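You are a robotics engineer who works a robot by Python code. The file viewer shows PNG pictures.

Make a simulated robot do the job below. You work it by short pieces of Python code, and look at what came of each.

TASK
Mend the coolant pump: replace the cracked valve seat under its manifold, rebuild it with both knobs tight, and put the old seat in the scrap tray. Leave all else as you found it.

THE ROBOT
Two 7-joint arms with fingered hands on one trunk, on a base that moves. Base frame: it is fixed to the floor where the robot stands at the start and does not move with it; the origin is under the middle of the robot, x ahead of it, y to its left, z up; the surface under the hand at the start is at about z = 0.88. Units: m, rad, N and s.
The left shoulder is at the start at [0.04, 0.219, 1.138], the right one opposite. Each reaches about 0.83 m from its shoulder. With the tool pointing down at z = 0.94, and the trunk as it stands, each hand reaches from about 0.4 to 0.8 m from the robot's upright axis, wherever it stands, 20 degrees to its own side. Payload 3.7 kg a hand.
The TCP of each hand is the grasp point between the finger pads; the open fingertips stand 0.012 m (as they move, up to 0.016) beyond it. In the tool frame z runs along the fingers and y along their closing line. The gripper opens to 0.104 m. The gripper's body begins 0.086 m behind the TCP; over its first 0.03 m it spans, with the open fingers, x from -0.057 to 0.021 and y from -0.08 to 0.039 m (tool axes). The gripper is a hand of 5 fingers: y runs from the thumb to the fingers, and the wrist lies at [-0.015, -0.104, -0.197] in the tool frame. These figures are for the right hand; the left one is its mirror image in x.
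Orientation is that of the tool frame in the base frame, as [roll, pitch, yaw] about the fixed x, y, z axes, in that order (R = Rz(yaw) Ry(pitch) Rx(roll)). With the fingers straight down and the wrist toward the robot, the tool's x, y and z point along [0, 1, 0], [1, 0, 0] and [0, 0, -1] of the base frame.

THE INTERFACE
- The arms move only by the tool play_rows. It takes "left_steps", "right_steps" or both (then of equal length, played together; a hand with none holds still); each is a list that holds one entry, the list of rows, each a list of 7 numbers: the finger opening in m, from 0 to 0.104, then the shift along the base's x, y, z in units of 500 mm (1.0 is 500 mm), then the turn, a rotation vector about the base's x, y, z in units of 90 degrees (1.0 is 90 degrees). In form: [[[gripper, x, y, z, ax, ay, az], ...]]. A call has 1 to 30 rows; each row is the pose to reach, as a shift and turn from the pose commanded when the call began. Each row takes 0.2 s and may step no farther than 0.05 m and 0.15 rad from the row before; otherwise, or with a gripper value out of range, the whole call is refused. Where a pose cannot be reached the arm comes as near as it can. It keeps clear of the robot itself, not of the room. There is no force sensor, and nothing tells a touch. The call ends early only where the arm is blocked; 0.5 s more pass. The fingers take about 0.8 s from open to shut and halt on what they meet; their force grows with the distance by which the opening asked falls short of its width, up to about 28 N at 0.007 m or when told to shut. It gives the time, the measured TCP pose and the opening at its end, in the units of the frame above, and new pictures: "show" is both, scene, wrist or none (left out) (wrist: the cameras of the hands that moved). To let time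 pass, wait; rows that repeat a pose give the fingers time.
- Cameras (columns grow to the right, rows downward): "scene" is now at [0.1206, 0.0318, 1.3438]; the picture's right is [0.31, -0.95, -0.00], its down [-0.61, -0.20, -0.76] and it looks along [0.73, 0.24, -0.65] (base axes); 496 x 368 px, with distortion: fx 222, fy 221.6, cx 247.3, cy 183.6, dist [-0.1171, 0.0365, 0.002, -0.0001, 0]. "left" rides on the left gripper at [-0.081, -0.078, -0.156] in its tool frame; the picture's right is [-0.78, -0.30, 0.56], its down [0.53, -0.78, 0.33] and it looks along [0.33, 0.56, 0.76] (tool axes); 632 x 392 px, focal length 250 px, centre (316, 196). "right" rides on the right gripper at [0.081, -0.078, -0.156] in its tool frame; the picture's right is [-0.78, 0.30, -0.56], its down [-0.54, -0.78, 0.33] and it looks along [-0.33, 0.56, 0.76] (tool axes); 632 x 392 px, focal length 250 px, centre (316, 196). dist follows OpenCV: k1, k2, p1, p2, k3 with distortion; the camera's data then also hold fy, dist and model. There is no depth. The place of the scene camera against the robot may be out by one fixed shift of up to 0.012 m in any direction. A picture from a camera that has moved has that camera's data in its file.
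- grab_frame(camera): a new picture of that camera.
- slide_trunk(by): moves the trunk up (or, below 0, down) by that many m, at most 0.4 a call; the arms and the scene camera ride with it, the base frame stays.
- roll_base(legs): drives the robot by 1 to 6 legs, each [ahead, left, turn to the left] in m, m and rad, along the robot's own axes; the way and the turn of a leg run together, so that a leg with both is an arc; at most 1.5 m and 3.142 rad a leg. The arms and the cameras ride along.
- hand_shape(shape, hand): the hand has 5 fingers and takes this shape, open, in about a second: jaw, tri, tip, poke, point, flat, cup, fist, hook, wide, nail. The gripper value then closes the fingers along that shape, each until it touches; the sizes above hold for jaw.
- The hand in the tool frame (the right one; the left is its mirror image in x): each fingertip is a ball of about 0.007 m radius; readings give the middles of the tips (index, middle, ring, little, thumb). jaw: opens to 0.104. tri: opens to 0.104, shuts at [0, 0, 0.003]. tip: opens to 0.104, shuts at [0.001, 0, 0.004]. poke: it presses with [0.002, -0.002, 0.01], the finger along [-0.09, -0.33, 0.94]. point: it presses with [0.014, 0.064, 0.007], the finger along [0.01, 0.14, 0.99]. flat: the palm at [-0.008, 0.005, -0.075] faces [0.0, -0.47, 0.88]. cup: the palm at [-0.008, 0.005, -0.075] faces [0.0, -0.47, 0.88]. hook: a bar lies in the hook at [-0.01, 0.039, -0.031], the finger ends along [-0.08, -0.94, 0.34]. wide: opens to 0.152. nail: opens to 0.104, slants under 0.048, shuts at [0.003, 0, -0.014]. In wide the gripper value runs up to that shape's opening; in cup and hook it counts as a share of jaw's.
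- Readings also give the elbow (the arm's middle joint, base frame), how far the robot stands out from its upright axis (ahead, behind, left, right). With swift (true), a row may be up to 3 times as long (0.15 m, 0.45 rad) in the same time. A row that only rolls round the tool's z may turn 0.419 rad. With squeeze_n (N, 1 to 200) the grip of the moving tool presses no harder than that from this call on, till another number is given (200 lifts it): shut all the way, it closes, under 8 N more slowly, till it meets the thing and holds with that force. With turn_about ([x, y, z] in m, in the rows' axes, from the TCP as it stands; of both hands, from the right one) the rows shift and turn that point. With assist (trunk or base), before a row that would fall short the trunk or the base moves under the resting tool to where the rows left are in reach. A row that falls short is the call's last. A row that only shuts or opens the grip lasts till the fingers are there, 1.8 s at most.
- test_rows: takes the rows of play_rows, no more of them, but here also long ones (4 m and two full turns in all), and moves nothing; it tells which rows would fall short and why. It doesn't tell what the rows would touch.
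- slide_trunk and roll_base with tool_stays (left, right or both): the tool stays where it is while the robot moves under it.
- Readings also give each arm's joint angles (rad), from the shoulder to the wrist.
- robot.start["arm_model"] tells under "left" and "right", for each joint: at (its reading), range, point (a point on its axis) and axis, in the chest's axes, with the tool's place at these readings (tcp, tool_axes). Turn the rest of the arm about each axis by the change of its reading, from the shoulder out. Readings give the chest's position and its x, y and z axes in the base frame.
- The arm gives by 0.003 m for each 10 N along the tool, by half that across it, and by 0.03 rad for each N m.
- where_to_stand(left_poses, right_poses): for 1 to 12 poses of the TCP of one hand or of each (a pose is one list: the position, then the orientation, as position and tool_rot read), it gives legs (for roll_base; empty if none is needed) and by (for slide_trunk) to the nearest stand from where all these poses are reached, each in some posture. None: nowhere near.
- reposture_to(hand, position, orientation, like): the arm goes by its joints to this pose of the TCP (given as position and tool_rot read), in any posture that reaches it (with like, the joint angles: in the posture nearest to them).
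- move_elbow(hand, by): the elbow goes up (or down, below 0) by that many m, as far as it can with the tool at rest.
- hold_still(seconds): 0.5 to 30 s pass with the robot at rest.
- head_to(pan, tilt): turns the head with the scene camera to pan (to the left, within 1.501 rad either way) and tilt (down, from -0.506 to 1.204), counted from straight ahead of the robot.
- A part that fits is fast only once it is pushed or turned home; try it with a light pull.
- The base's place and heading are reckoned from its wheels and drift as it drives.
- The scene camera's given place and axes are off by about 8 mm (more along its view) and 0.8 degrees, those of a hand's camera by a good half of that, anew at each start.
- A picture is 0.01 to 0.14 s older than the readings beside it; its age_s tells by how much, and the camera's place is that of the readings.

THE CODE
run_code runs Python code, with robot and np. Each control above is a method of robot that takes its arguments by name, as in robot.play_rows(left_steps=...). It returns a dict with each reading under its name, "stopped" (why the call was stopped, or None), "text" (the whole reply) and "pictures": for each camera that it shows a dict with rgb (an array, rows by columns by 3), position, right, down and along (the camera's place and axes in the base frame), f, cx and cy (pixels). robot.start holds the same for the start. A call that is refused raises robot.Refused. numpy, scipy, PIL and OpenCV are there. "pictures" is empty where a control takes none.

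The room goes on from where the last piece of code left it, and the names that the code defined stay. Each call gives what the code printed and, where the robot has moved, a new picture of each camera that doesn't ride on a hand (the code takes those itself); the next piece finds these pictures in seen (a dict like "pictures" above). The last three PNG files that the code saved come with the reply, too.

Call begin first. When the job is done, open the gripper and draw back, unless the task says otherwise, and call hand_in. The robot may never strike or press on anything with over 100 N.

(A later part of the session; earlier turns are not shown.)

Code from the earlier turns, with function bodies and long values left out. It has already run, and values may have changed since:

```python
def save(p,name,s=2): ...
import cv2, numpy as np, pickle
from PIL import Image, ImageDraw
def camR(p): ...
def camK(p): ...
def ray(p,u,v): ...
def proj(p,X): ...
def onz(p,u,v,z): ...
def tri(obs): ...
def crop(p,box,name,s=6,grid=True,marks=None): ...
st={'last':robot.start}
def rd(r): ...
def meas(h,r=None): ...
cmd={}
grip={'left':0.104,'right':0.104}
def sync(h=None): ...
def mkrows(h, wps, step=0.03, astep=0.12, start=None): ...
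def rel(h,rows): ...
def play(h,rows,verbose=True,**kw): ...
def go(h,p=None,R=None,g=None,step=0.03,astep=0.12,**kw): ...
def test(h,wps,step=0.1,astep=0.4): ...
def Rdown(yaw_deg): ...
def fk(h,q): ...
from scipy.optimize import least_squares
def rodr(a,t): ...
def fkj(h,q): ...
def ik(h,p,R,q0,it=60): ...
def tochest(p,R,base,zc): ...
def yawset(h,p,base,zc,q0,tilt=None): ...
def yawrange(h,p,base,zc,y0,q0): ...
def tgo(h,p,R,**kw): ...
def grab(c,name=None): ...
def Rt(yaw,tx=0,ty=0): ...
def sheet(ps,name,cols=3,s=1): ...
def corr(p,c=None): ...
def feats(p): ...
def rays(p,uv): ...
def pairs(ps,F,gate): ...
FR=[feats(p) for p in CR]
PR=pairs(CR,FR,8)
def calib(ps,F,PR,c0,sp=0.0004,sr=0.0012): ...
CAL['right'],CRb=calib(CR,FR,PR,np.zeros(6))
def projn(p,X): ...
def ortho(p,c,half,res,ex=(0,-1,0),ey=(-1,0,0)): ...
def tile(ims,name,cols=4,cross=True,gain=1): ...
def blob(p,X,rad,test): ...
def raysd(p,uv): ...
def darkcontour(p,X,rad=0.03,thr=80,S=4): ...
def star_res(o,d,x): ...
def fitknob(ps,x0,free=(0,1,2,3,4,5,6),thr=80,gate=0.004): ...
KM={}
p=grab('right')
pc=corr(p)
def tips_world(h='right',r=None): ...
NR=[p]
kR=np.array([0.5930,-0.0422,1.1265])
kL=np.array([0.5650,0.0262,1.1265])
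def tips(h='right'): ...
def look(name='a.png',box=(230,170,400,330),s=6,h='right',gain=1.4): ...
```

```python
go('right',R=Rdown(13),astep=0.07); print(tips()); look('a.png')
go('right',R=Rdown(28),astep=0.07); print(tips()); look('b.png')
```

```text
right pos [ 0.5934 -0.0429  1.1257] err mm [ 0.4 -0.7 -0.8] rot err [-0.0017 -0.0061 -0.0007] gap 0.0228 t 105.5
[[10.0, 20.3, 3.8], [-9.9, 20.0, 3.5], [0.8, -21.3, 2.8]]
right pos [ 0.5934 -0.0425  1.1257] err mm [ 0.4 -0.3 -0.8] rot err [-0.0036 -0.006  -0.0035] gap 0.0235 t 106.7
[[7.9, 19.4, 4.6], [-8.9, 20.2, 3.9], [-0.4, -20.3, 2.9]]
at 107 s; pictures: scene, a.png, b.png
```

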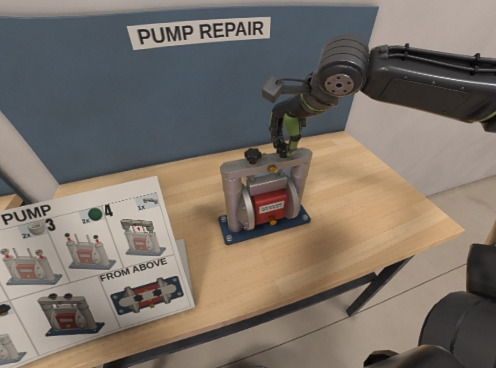

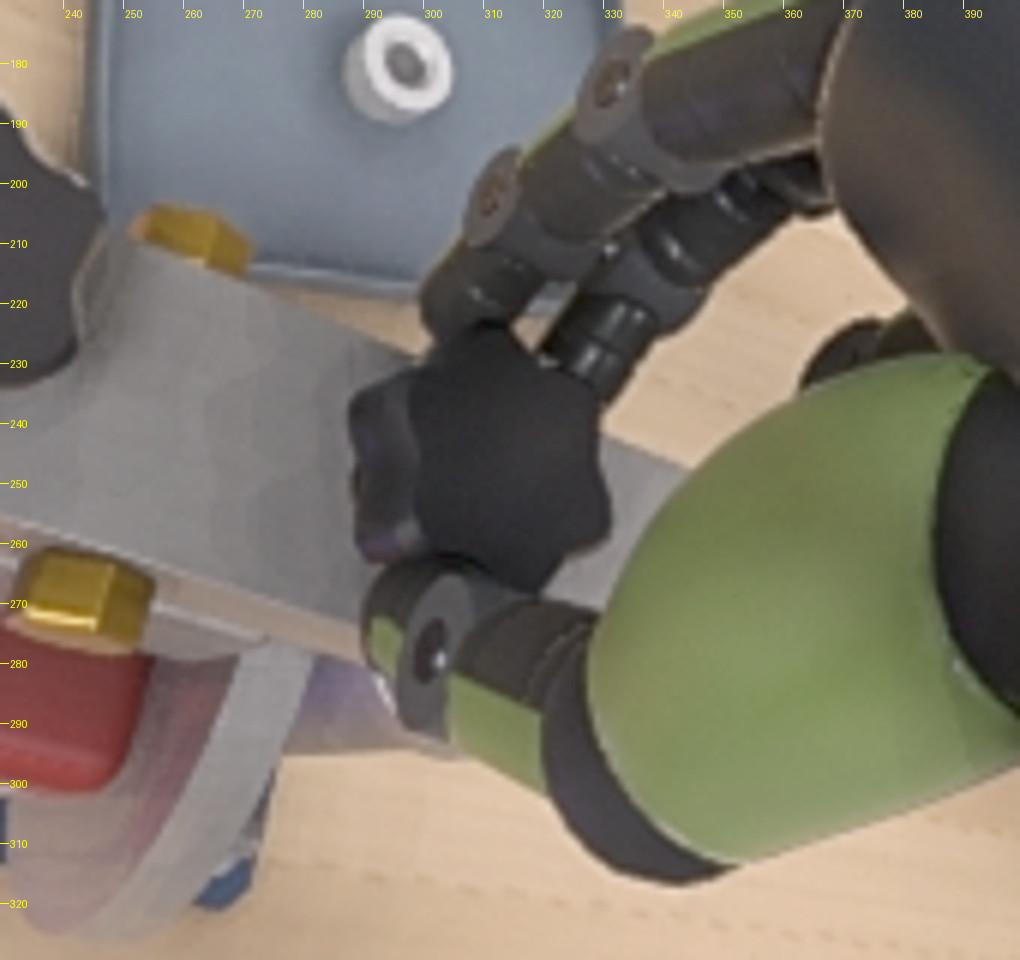

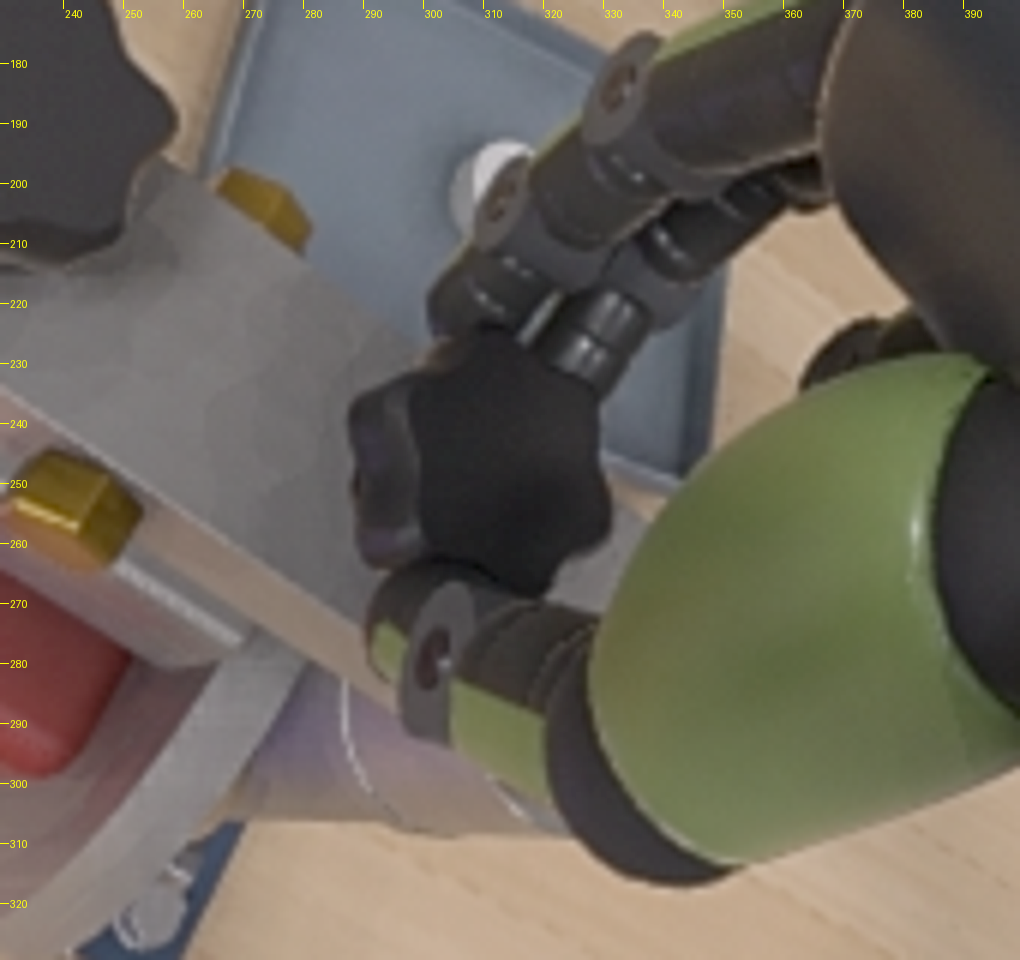

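```python
go('right',kR+[0,0,0.0005],Rdown(103),astep=0.1); print(tips())
go('right',kR+[0,0,0.001],Rdown(178),astep=0.1); print(tips()); look('a.png')
go('right',g=0.052)
ps=[look('b.png')]
for y in (118,58,-2):
    go('right',R=Rdown(y),astep=0.14); ps.append(corr(grab('right')))
x0=KM['R'].copy();x0[2:4]+=0.001
print(fitknob(ps,x0,free=(0,1,2,3,4)))
print(fitknob([corr(q) for q in NR],KM['R'],free=(0,1,2,3,4)))
look('c.png')
```

```text
right pos [ 0.5935 -0.0425  1.126 ] err mm [ 0.5 -0.3 -1. ] rot err [-0.0004 -0.0011 -0.0003] gap 0.0227 t 110.0
[[9.2, 19.9, 3.2], [-8.9, 20.2, 3.9], [0.3, -21.5, 2.6]]
right pos [ 0.5925 -0.042   1.1269] err mm [-0.5  0.2 -0.6] rot err [-0.0019  0.0027 -0.0043] gap 0.0222 t 113.2
[[10.9, 18.5, 3.2], [-8.9, 20.2, 3.9], [-0.2, -21.4, 3.0]]
right pos [ 0.5925 -0.0424  1.1272] err mm [-0.5 -0.2 -0.3] rot err [-0.0012 -0.0056 -0.0043] gap 0.0525 t 114.7
right pos [ 0.5926 -0.0413  1.1279] err mm [-0.4  0.9  0.4] rot err [ 0.0037 -0.0014 -0.0051] gap 0.0525 t 116.7
right pos [ 0.5926 -0.042   1.1274] err mm [-0.4  0.2 -0.1] rot err [-0.0022  0.0014 -0.0031] gap 0.0525 t 118.7
right pos [ 0.593  -0.0423  1.1276] err mm [ 0.  -0.1  0.1] rot err [ 0.0001  0.0036 -0.0049] gap 0.0525 t 120.8
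(array([ 0.5932, -0.0426,  1.1302,  1.1168,  0.492 ,  0.017 ,  0.0018]), np.float64(0.5699286543531757), 708)
(array([ 0.5928, -0.0421,  1.1292,  1.1196,  0.471 ,  0.017 ,  0.0018]), np.float64(0.6648774490313342), 1376)
at 121 s; pictures: scene, a.png, b.png, c.png
```

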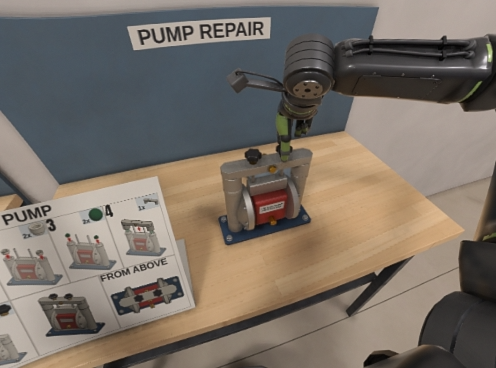

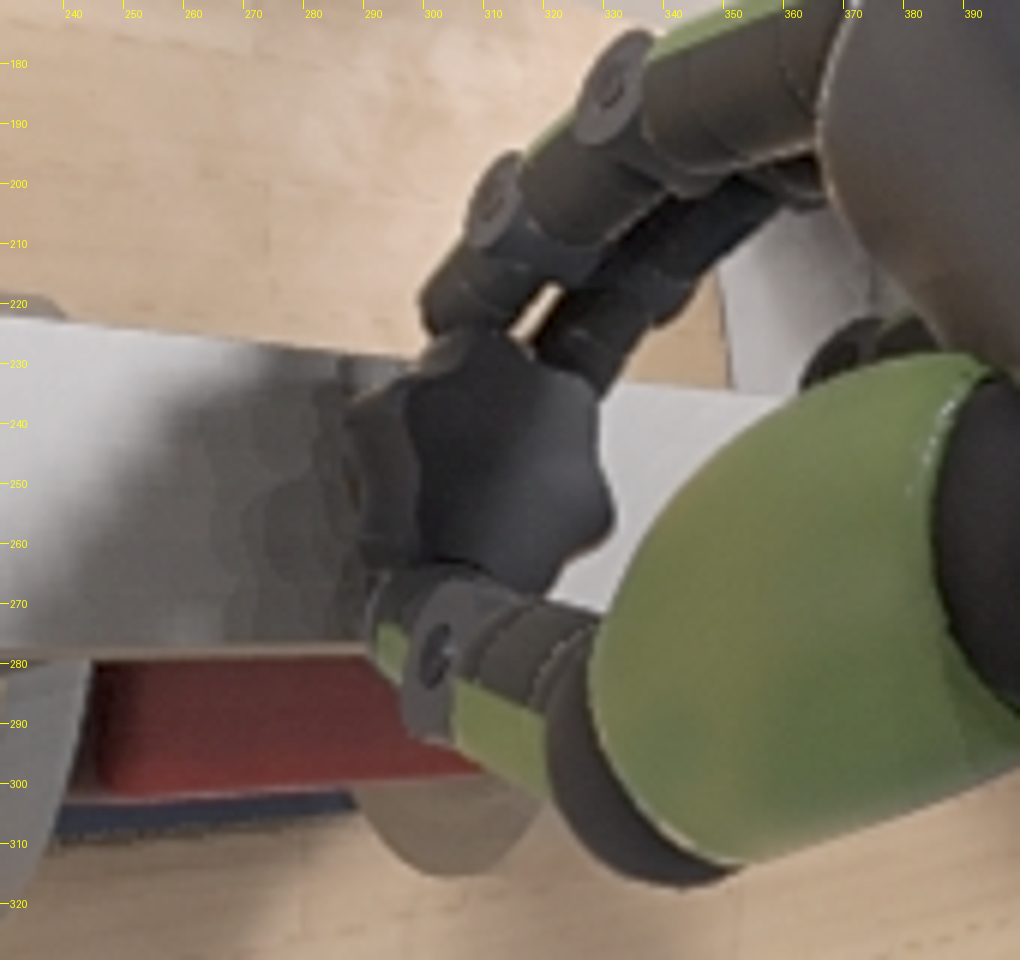

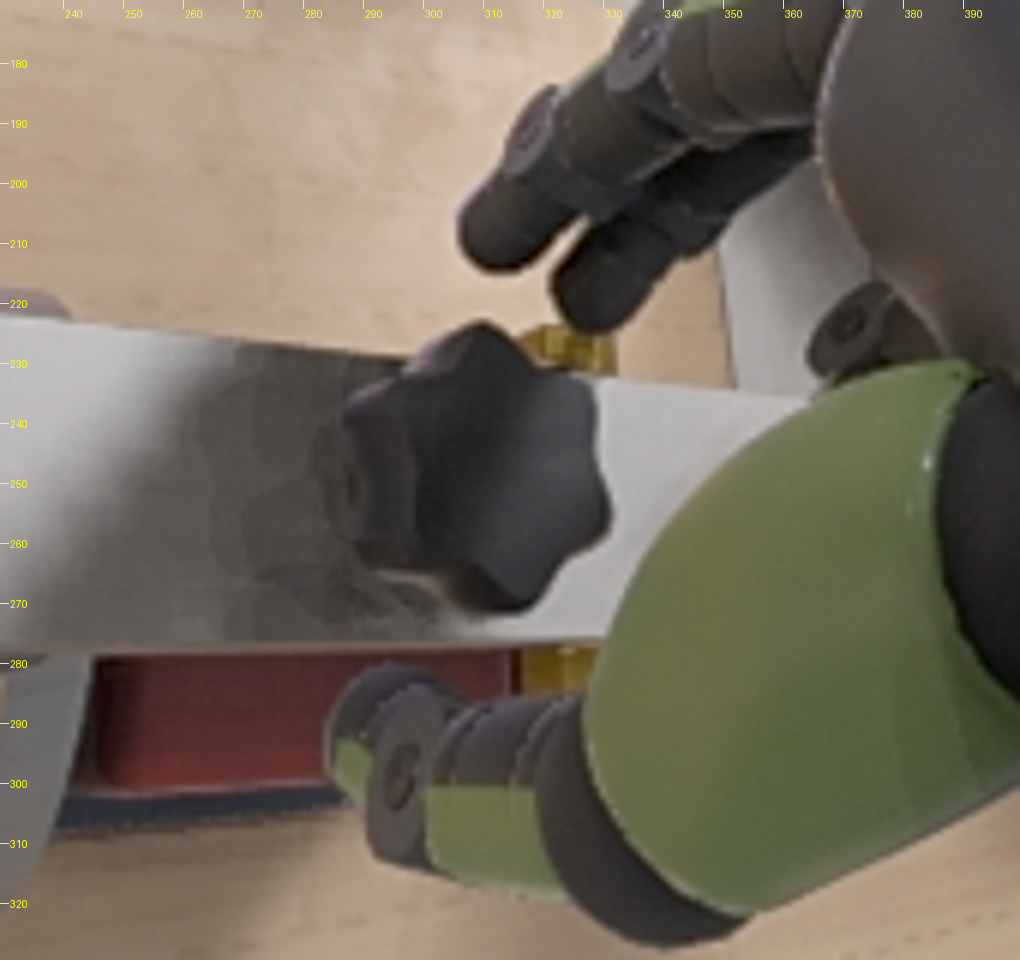

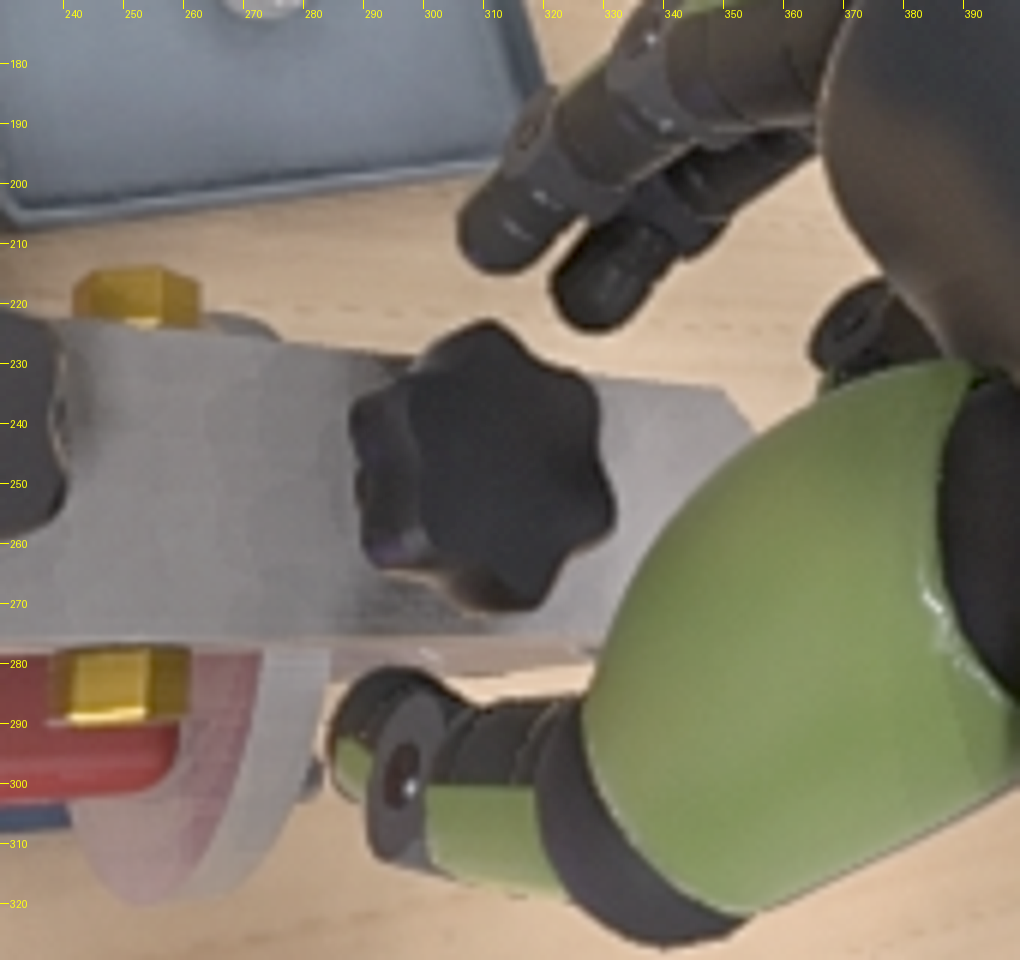

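```python
def stroke(k,z,y0,y1,dz,astep=0.1):
    go('right',[k[0],k[1],z],Rdown(y0),g=0.052,astep=0.14,verbose=False) if False else None
    go('right',g=0.0,verbose=False); t0=tips()
    n=int(np.ceil(abs(y1-y0)/60)); wps=[([k[0],k[1],z+dz*i/n],Rdown(y0+(y1-y0)*i/n),None) for i in range(1,n+1)]
    play('right',mkrows('right',wps,astep=astep)); print('   tips',t0,tips())
def back(k,z,y0,y1,g=0.052):
    go('right',g=g,verbose=False)
    n=int(np.ceil(abs(y1-y0)/60)); wps=[([k[0],k[1],z],Rdown(y0+(y1-y0)*i/n),None) for i in range(1,n+1)]
    play('right',mkrows('right',wps,astep=0.14),verbose=False)
def pull(d=0.004):
    p0=cmd['right'][0].copy(); z0=meas('right')[0][2]; a=corr(grab('right'))
    go('right',p0+[0,0,d],step=0.002,verbose=False); z1=meas('right')[0][2]; b=corr(grab('right'))
    print('   pull',d*1000,'followed mm',round((z1-z0)*1000,1),'tips',tips()); return p0,a,b
zk=1.1275
stroke(kR,zk,-2,178,0.0008); zk+=0.0008
p0,a,b=pull()
tile([np.array(crop(q,(260,190,370,300),None,6)) for q in (a,b)],'a.png',2,False,1.4)
go('right',p0)
```

```text
right pos [ 0.5923 -0.0428  1.1282] err mm [-0.7 -0.6 -0.1] rot err [0.0022 0.0065 0.0007] gap 0.0212 t 129.9
   tips [[8.5, 18.9, 4.5], [-7.5, 18.7, 4.2], [0.3, -22.6, 1.6]] [[9.7, 19.2, 3.7], [-7.5, 18.7, 4.2], [-0.1, -21.2, 1.2]]
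   pull 4.0 followed mm -0.4 tips [[9.7, 19.2, 3.7], [-7.5, 18.7, 4.2], [0.1, -21.9, 3.3]]
right pos [ 0.5924 -0.042   1.1274] err mm [-0.6  0.2 -0.9] rot err [0.0042 0.0045 0.0027] gap 0.0209 t 131.0
at 131 s; pictures: scene, a.png
```

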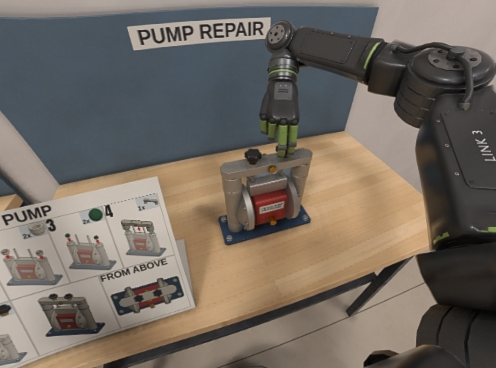

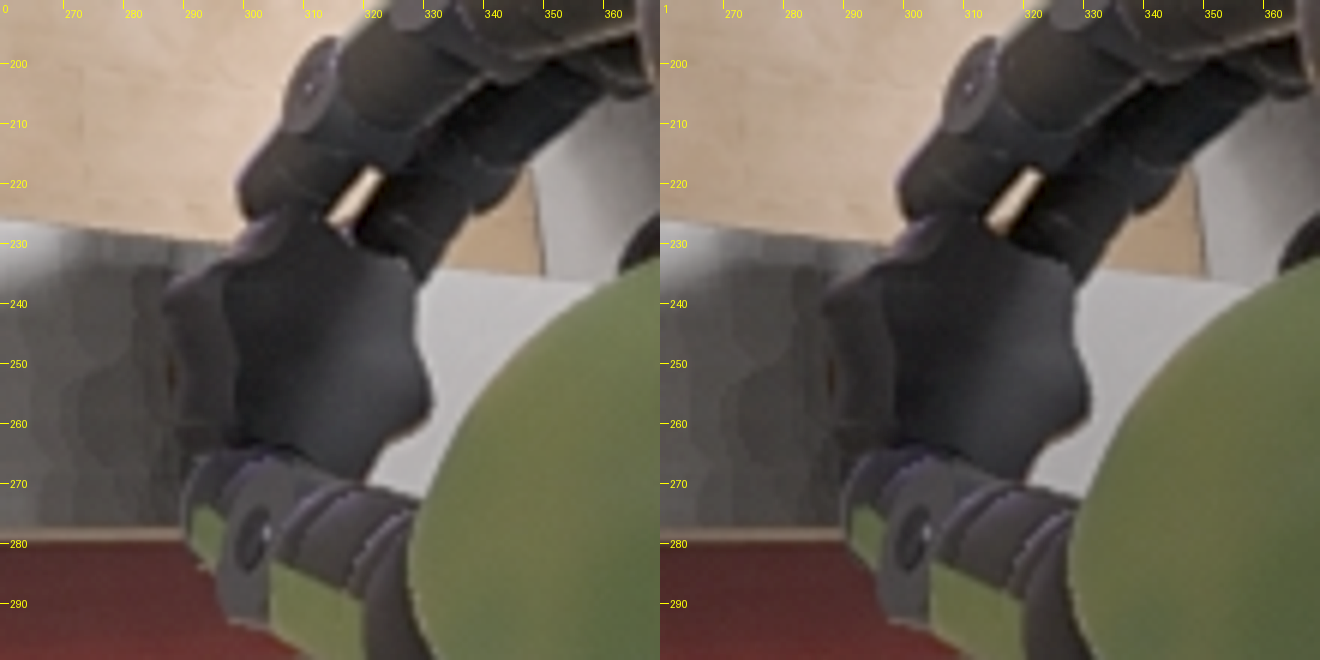

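```python
def fitdz(ps,base,free=(0,1,2,4)):
    # rigid head, thickness fixed
    O=[];D=[]
    for p in ps:
        uv=darkcontour(p,[base[0],base[1],base[2]-0.005]); d=raysd(p,uv); O.append(np.tile(p['position'],(len(d),1)));D.append(d)
    O=np.vstack(O);D=np.vstack(D); x=np.array(base,float); k=np.abs(star_res(O,D,x))<0.004;O=O[k];D=D[k]; free=list(free)
    def f(y):
        x[free]=y; x[3]=x[2]-0.012; return star_res(O,D,x)*1000
    for fs in (1.0,0.4):
        s=least_squares(f,x[free].copy(),loss='cauchy',f_scale=fs,x_scale=np.array([1e-3]*4+[0.05,1e-3,1e-3])[free])
    e=f(s.x); return x.copy(),round(float(np.median(np.abs(e))),2)
def backlook(k,z,ys,g=0.052):
    go('right',g=g,verbose=False); ps=[]
    for y in ys:
        go('right',[k[0],k[1],z],Rdown(y),astep=0.14,verbose=False); ps.append(corr(grab('right')))
    return ps
half=2
for i in range(3):
    ps=backlook(kR,zk,(118,58,-2))
    x,e=fitdz(ps,[kR[0],kR[1],zk+0.002,0,0.49,0.017,0.0018],(2,4)); print('half turns',half,'top',x[2],'phase',np.degrees(x[4]),e)
    if abs(x[2]-0.002-zk)<0.003: zk=(zk+x[2]-0.0025)/2
    go('right',[kR[0],kR[1],zk],verbose=False)
    stroke(kR,zk,-2,178,0.0008); zk+=0.0008; half+=1
    p0,a,b=pull()
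    if meas('right')[0][2]-p0[2]>0.002: print('FREE?'); break
    go('right',p0,verbose=False)
tile([np.array(crop(q,(260,190,370,300),None,6)) for q in (a,b)],'a.png',2,False,1.4)
crop(grab('scene'),(230,120,320,190),'b.png',10)
```

```text
half turns 2 top 1.1301949048345878 phase 26.906533328149383 0.7
right pos [ 0.5919 -0.0431  1.1284] err mm [-1.1    -0.9    -0.3975] rot err [ 0.0001  0.0036 -0.0033] gap 0.0212 t 148.1
   tips [[10.6, 19.5, 4.1], [-9.2, 20.1, 4.0], [-0.6, -20.4, 2.1]] [[6.7, 18.7, 4.8], [-8.4, 18.6, 3.8], [-0.3, -20.9, 3.2]]
   pull 4.0 followed mm 0.1 tips [[6.7, 18.7, 4.8], [-8.6, 19.9, 3.8], [-0.3, -20.9, 3.2]]
half turns 3 top 1.131397929615243 phase 28.418320639477415 0.66
right pos [ 0.5924 -0.0419  1.1283] err mm [-0.6     0.3    -1.3477] rot err [ 0.0021  0.0025 -0.0043] gap 0.0237 t 166.4
   tips [[8.8, 20.0, 3.9], [-9.6, 20.2, 3.3], [1.1, -20.9, 1.6]] [[9.0, 19.0, 4.4], [-9.7, 20.3, 3.9], [-0.4, -21.2, 4.0]]
   pull 4.0 followed mm 0.6 tips [[9.0, 19.0, 4.4], [-9.7, 20.3, 3.9], [-0.4, -21.2, 4.0]]
half turns 4 top 1.132288690471901 phase 29.51683212414651 0.56
right pos [ 0.5918 -0.0413  1.1292] err mm [-1.2     0.9    -1.3182] rot err [ 0.0022  0.0065 -0.0063] gap 0.0221 t 184.8
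   tips [[9.2, 19.2, 3.6], [-7.8, 20.2, 3.7], [0.5, -20.5, 3.0]] [[9.2, 19.2, 3.6], [-7.8, 20.2, 3.7], [0.5, -20.9, 3.8]]
   pull 4.0 followed mm 0.5 tips [[9.2, 19.2, 3.6], [-7.8, 20.2, 3.7], [0.5, -20.9, 3.8]]
at 186 s; pictures: scene, a.png, b.png
```

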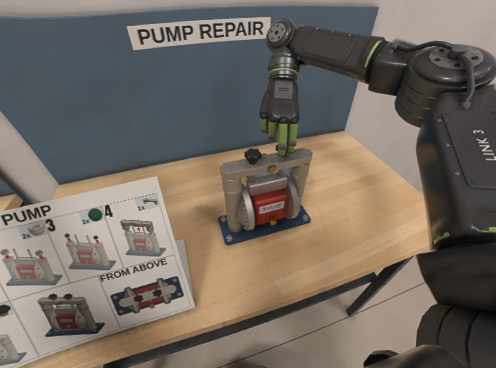

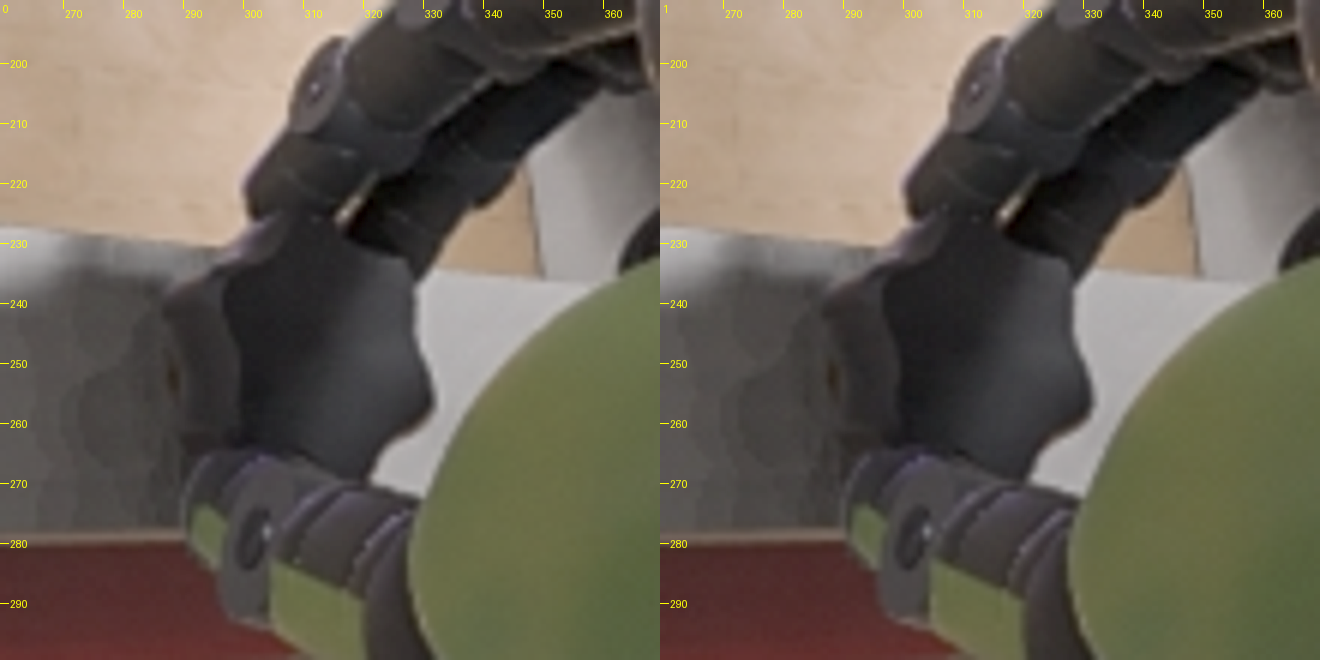

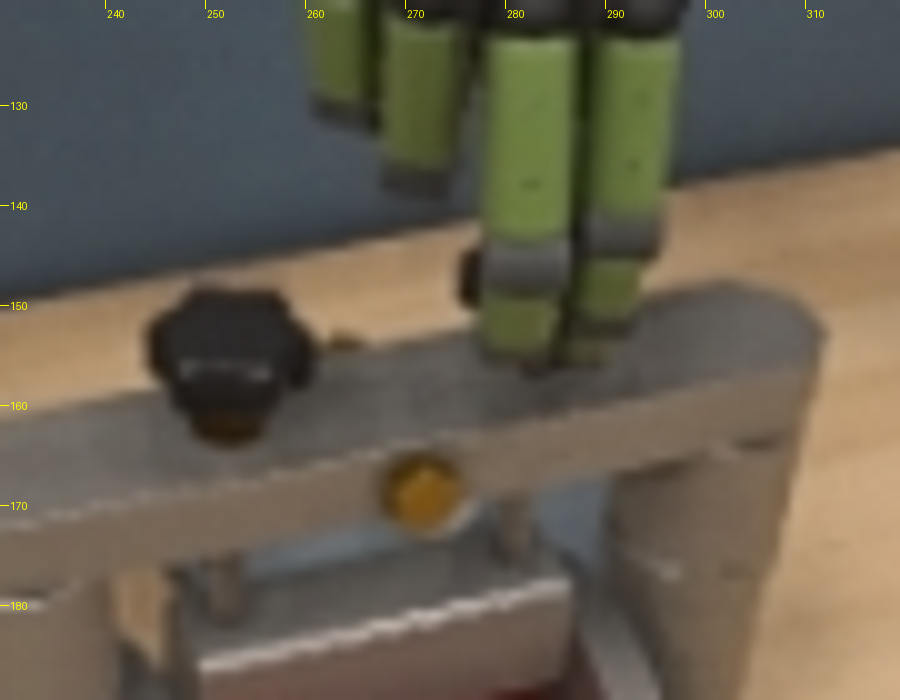

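```python
def unscrew(k,zk,half,nmax,y0=-2,ph=0.49):
    free=False
    for i in range(nmax):
        ps=backlook(k,zk,(y0+120,y0+60,y0))
        x,e=fitdz(ps,[k[0],k[1],zk+0.002,0,ph,0.017,0.0018],(2,4)); print('half turns',half,'top',round(x[2],4),'phase',round(np.degrees(x[4]),1),e)
        if abs(x[2]-0.002-zk)>0.003 or e>1.0: print('odd'); break
        zk=(zk+x[2]-0.0025)/2
        go('right',[k[0],k[1],zk],verbose=False)
        stroke(k,zk,y0,y0+180,0.0008); zk+=0.0008; half+=1
        p0,a,b=pull()
        tile([np.array(crop(q,(260,190,370,300),None,6)) for q in (a,b)],'a.png',2,False,1.4)
        if meas('right')[0][2]-p0[2]>0.002: print('FREE?'); free=True; break
        go('right',p0,verbose=False)
    return zk,half,free
zk,half,free=unscrew(kR,zk,half,4)
crop(grab('scene'),(230,120,320,190),'b.png',10)
```

```text
half turns 5 top 1.1331 phase 26.6 1.15
odd
at 194 s; pictures: scene, b.png
```

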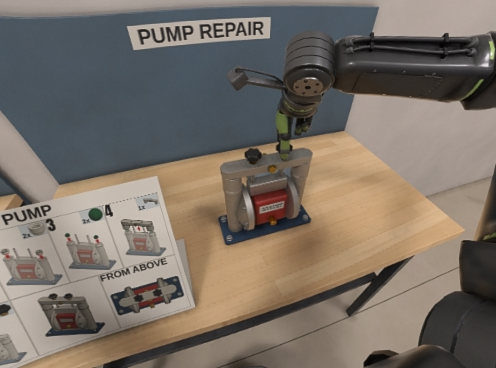

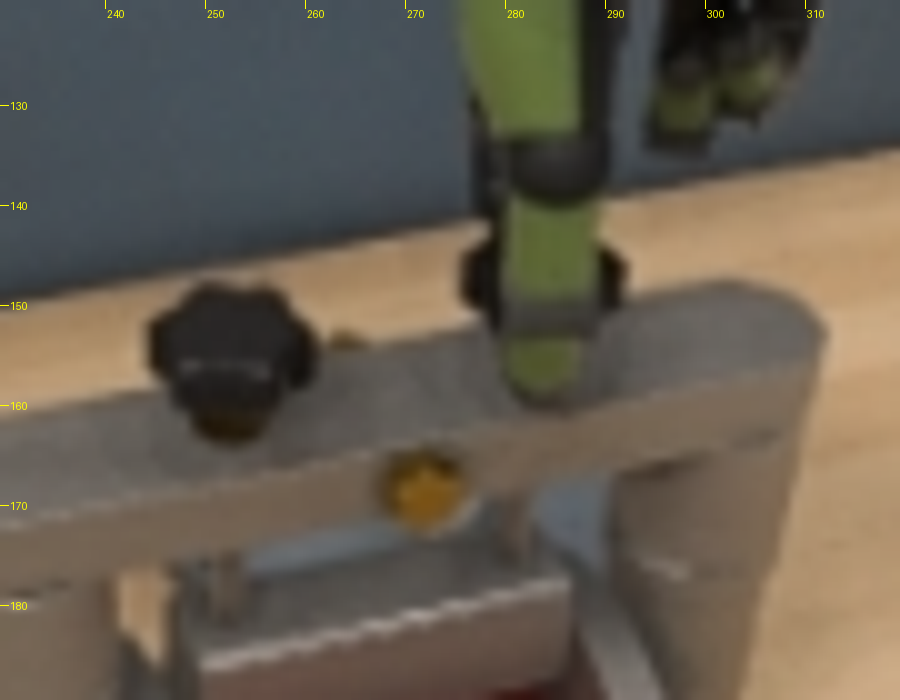

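```python
p=look('a.png')
print(fitdz([p],[kR[0],kR[1],1.1331,0,0.49,0.017,0.0018],(0,1,4)),meas('right')[0])
```

```text
(array([ 0.5915, -0.043 ,  1.1331,  1.1211,  0.5182,  0.017 ,  0.0018]), 0.4) [ 0.5929 -0.041   1.1302]
at 194 s; pictures: a.png
```

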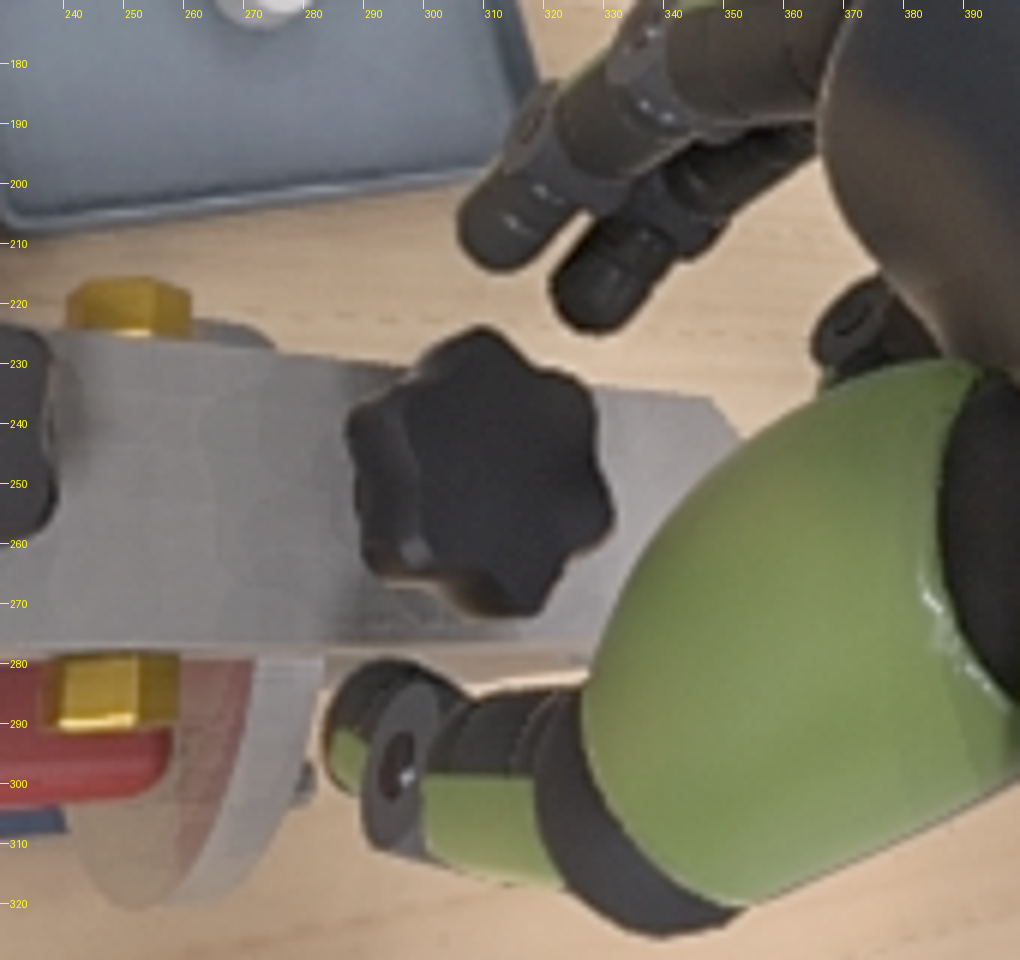

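```python
kR[:2]=[0.5926,-0.0423]
def unscrew(k,zk,half,nmax,y0=-2,ph=0.49):
    free=False
    for i in range(nmax):
        cur=np.degrees((cmd['right'][1]*Rdown(y0+90).inv()).as_rotvec()[2])+90
        ps=backlook(k,zk,(y0+120,y0+60,y0) if cur>100 else (y0,))
        x,e=fitdz(ps,[k[0],k[1],zk+0.002,0,ph,0.017,0.0018],(2,4)); print('half turns',half,'top',round(x[2],4),'phase',round(np.degrees(x[4]),1),e)
        if abs(x[2]-0.002-zk)>0.004 or e>1.6: print('odd'); break
        if len(ps)>1: zk=(zk+x[2]-0.0025)/2
        go('right',[k[0],k[1],zk],verbose=False)
        stroke(k,zk,y0,y0+180,0.0008); zk+=0.0008; half+=1
        p0,a,b=pull()
        tile([np.array(crop(q,(260,190,370,300),None,6)) for q in (a,b)],'a.png',2,False,1.4)
        if meas('right')[0][2]-p0[2]>0.002: print('FREE?'); free=True; break
        go('right',p0,verbose=False)
    return zk,half,free
zk,half,free=unscrew(kR,zk,half,4)
crop(grab('scene'),(230,120,320,190),'b.png',10)
```

```text
half turns 5 top 1.1333 phase 26.8 1.21
right pos [ 0.5927 -0.0428  1.1307] err mm [ 0.1    -0.5    -0.6182] rot err [0.0041 0.0035 0.0007] gap 0.0221 t 203.7
   tips [[8.0, 19.3, 4.4], [-8.2, 20.0, 3.8], [0.8, -21.2, 3.2]] [[8.5, 19.7, 4.8], [-7.6, 19.3, 3.9], [0.1, -22.0, 3.5]]
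   pull 4.0 followed mm 0.3 tips [[8.5, 19.7, 4.8], [-7.6, 19.3, 3.9], [0.1, -22.0, 3.5]]
half turns 6 top 1.1341 phase 30.5 0.74
right pos [ 0.5922 -0.043   1.1309] err mm [-0.4    -0.7    -1.3665] rot err [ 0.0013  0.0085 -0.0073] gap 0.022 t 221.8
   tips [[7.5, 18.9, 3.6], [-7.3, 20.0, 3.5], [1.2, -20.5, 3.3]] [[9.4, 19.6, 3.2], [-9.3, 20.6, 3.9], [0.2, -20.5, 2.6]]
   pull 4.0 followed mm 0.4 tips [[9.4, 19.6, 3.2], [-9.2, 19.4, 4.3], [0.2, -20.5, 2.6]]
half turns 7 top 1.1343 phase 29.4 0.95
right pos [ 0.5919 -0.0421  1.1329] err mm [-0.7    0.2    0.055] rot err [-0.0029  0.0027 -0.0043] gap 0.0234 t 239.8
   tips [[7.7, 19.3, 5.3], [-9.0, 21.1, 3.5], [0.1, -20.4, 3.1]] [[9.9, 20.3, 4.0], [-7.5, 20.9, 4.5], [0.1, -20.3, 3.1]]
   pull 4.0 followed mm 3.5 tips [[9.9, 20.3, 4.0], [-7.5, 20.9, 4.5], [-1.5, -20.4, 3.0]]
FREE?
at 241 s; pictures: scene, a.png, b.png
```

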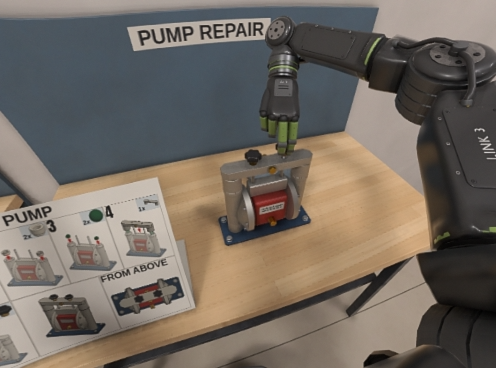

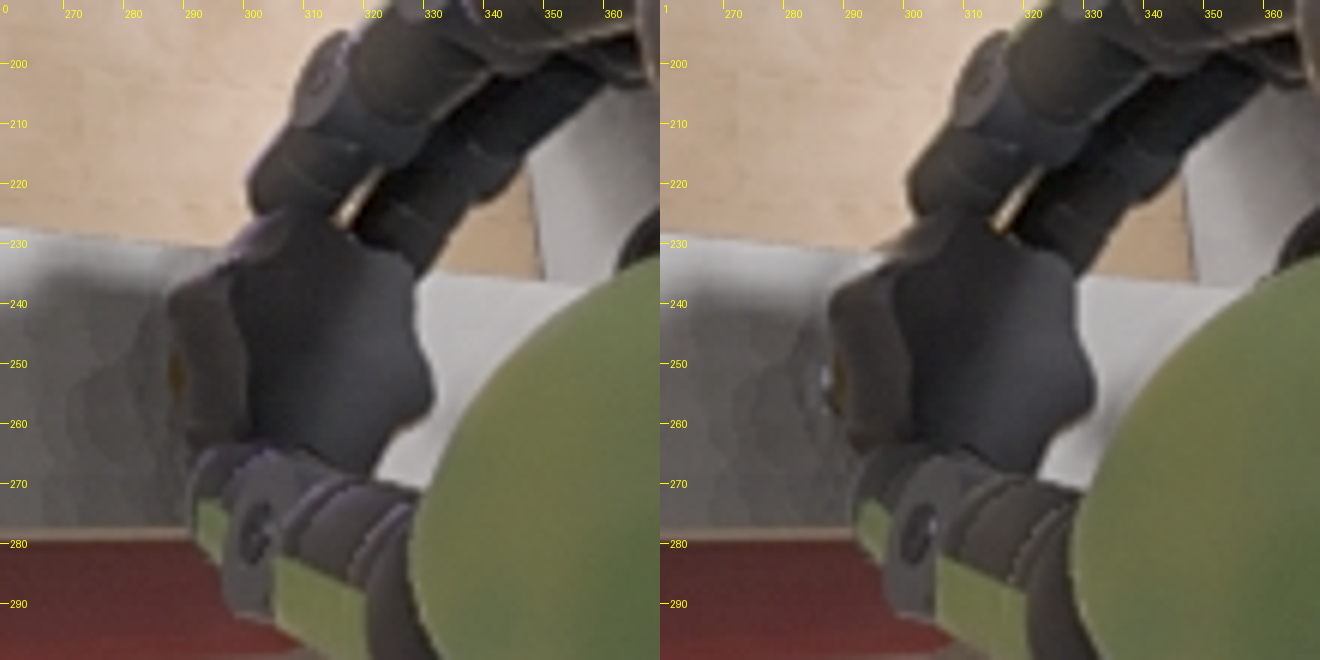

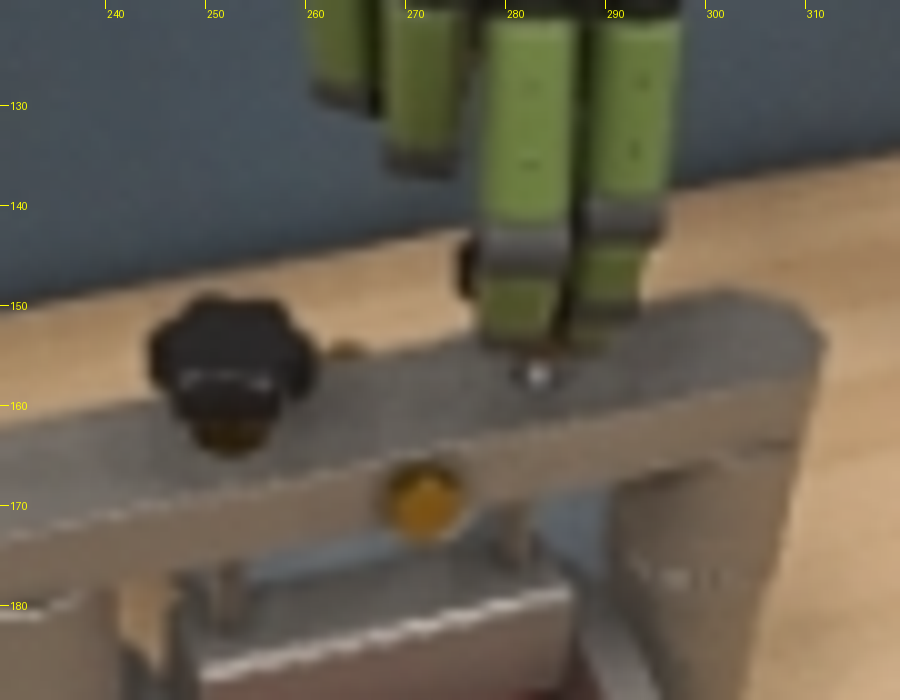

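```python
zfreeR=zk; print(zk)
go('right',cmd['right'][0]+[0,0,0.012],step=0.004)
go('right',cmd['right'][0]+[0,0,0.04],step=0.015)
go('right',R=Rdown(118),astep=0.12)
go('right',R=Rdown(60),astep=0.12); print(tips())
look('a.png',(200,170,400,330),5)
crop(grab('scene'),(230,100,330,190),'b.png',10)
Xs=[]
for i,j,a,b in PR:
    if np.linalg.norm(CRb[i]['position']-CRb[j]['position'])<0.06: continue
    X,e=tri([(CRb[i],*FR[i][0][a]),(CRb[j],*FR[j][0][b])])
    if e.max()<0.0005: Xs.append(X)
Xs=np.array(Xs); k=(Xs[:,2]>0.84)&(Xs[:,2]<0.9)&(Xs[:,0]>0.3)&(Xs[:,0]<1)&(np.abs(Xs[:,1])<0.4)
print(k.sum(),np.percentile(Xs[k,2],[10,25,50,75,90]))
A=np.c_[np.ones(k.sum()),Xs[k,0]-0.6,Xs[k,1]]
s=least_squares(lambda c:(A@c-Xs[k,2])*1000,[0.87,0,0],loss='cauchy',f_scale=1); print(s.x)
```

```text
1.132845026509962
right pos [ 0.5925 -0.0422  1.1493] err mm [-0.1    0.1    0.455] rot err [-0.002   0.0007 -0.0053] gap 0.0237 t 241.7
right pos [ 0.5906 -0.0411  1.1876] err mm [-2.     1.2   -1.245] rot err [-0.0002 -0.0046 -0.0053] gap 0.0237 t 242.9
right pos [ 0.5936 -0.0427  1.1873] err mm [ 1.    -0.4   -1.545] rot err [ 0.0024 -0.0033  0.0009] gap 0.0243 t 245.2
right pos [ 0.5932 -0.0425  1.1874] err mm [ 0.6   -0.2   -1.445] rot err [-0.003 -0.004 -0.002] gap 0.0243 t 247.4
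[[8.0, 20.3, 3.4], [-9.6, 21.1, 3.4], [-0.2, -20.0, 2.6]]
636 [0.8788 0.8808 0.8821 0.8836 0.8872]
[ 0.8818 -0.0003  0.0013]
at 247 s; pictures: scene, a.png, b.png
```

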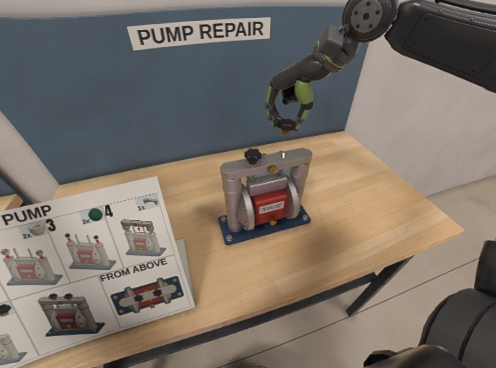

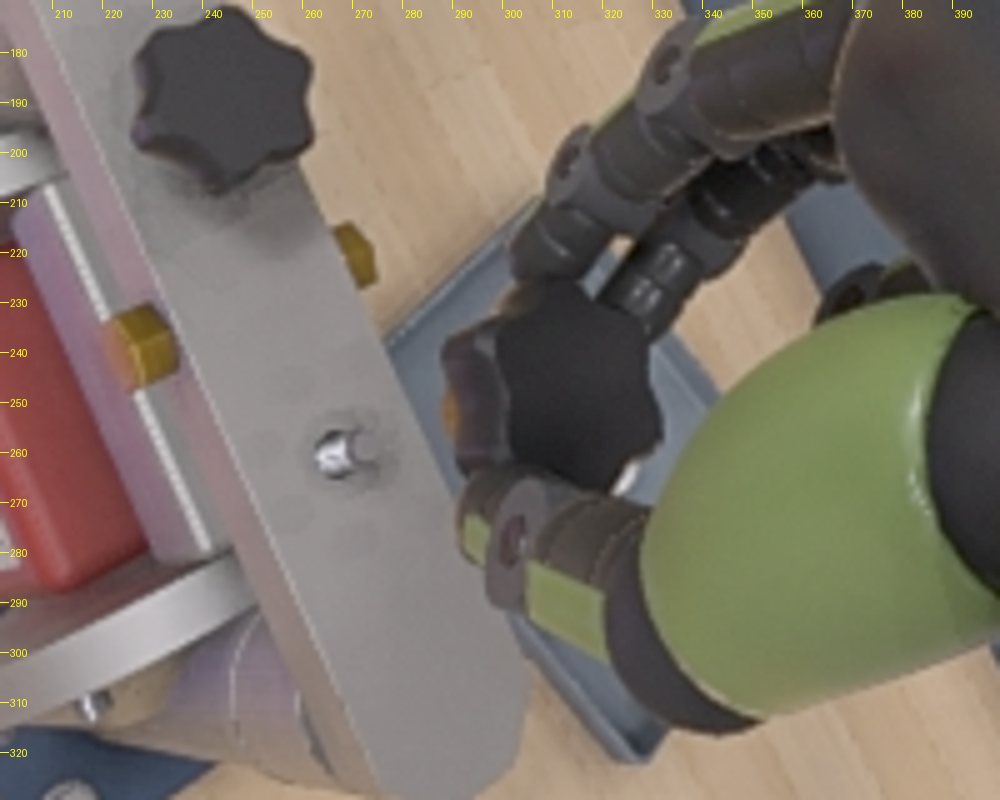

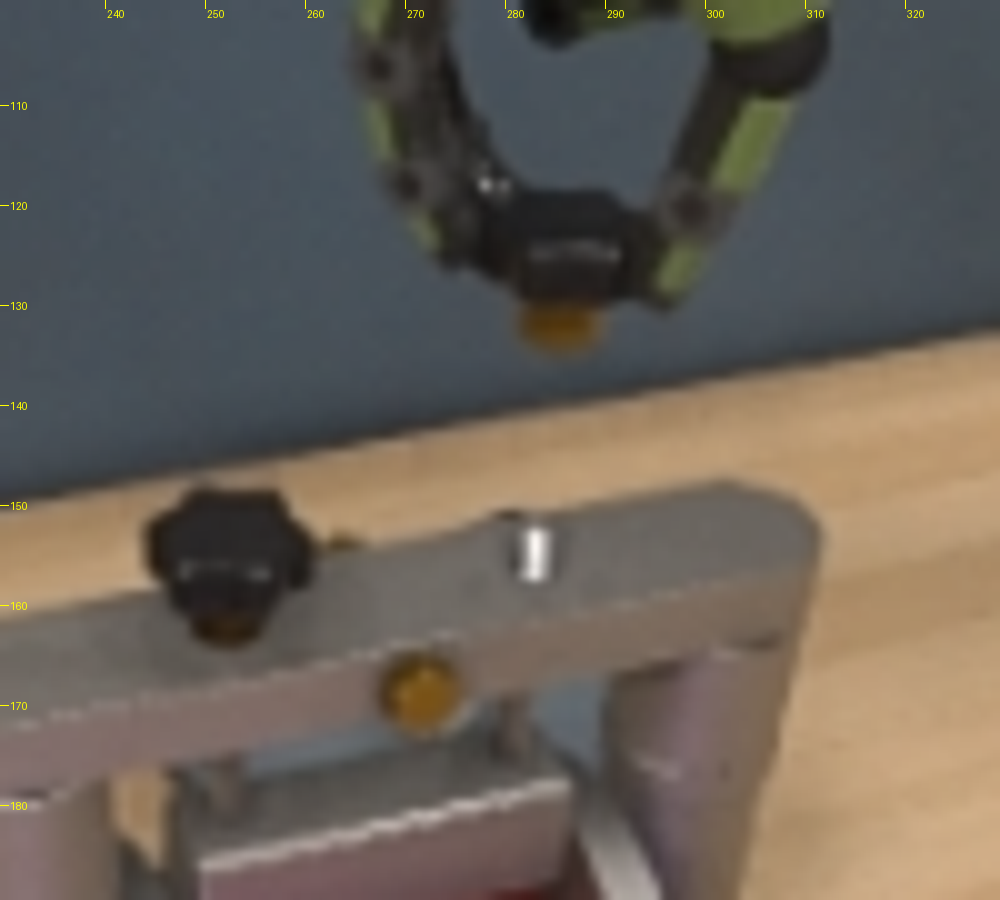

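```python
ZT=0.882
pkR=np.array([0.60,-0.33,0.9048])
print(test('right',[([0.60,-0.30,1.19],Rdown(22),None),(pkR+[0,0,0.1],None,None),(pkR,None,None)])[:300])
go('right',[0.60,-0.30,1.19],Rdown(22),step=0.025)
go('right',pkR+[0,0,0.02],step=0.025)
print(st['last']['right_elbow'],st['last']['chest position'])
go('right',pkR+[0,0,0.004],step=0.005)
look('a.png',(200,170,400,330),5)
for dz in (0.002,0.0,-0.0015):
    go('right',pkR+[0,0,dz],step=0.002)
look('b.png',(200,170,400,330),5)
```

```text
every row is in reach
right fingertips at the last pose, as now bent (base frame): [[0.616, -0.315, 0.901], [0.623, -0.332, 0.901], [0.605, -0.356, 0.971], [0.609, -0.366, 0.976], [0.582, -0.338, 0.902]]
right pos [ 0.6006 -0.3005  1.1889] err mm [ 0.6 -0.5 -1.1] rot err [-0.001   0.0024 -0.0048] gap 0.0244 t 250.5
right pos [ 0.5997 -0.3295  0.924 ] err mm [-0.3  0.5 -0.8] rot err [-0.001   0.0024 -0.0048] gap 0.024 t 253.1
[0.2336, -0.4709, 1.0712] [0.0419, -0.0201, 1.2071]
right pos [ 0.5988 -0.3297  0.9088] err mm [-1.2  0.3  0. ] rot err [-0.0002  0.0006 -0.0048] gap 0.024 t 254.4
right pos [ 0.6    -0.3291  0.9067] err mm [ 0.   0.9 -0.1] rot err [-0.0002  0.0006 -0.0048] gap 0.024 t 255.0
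right pos [ 0.5994 -0.3287  0.9049] err mm [-0.6  1.3  0.1] rot err [-0.0002  0.0006 -0.0048] gap 0.024 t 255.6
right pos [ 0.5991 -0.3307  0.9052] err mm [-0.9 -0.7  1.9] rot err [-0.0002  0.0006 -0.0048] gap 0.0236 t 256.2
at 256 s; pictures: scene, a.png, b.png
```

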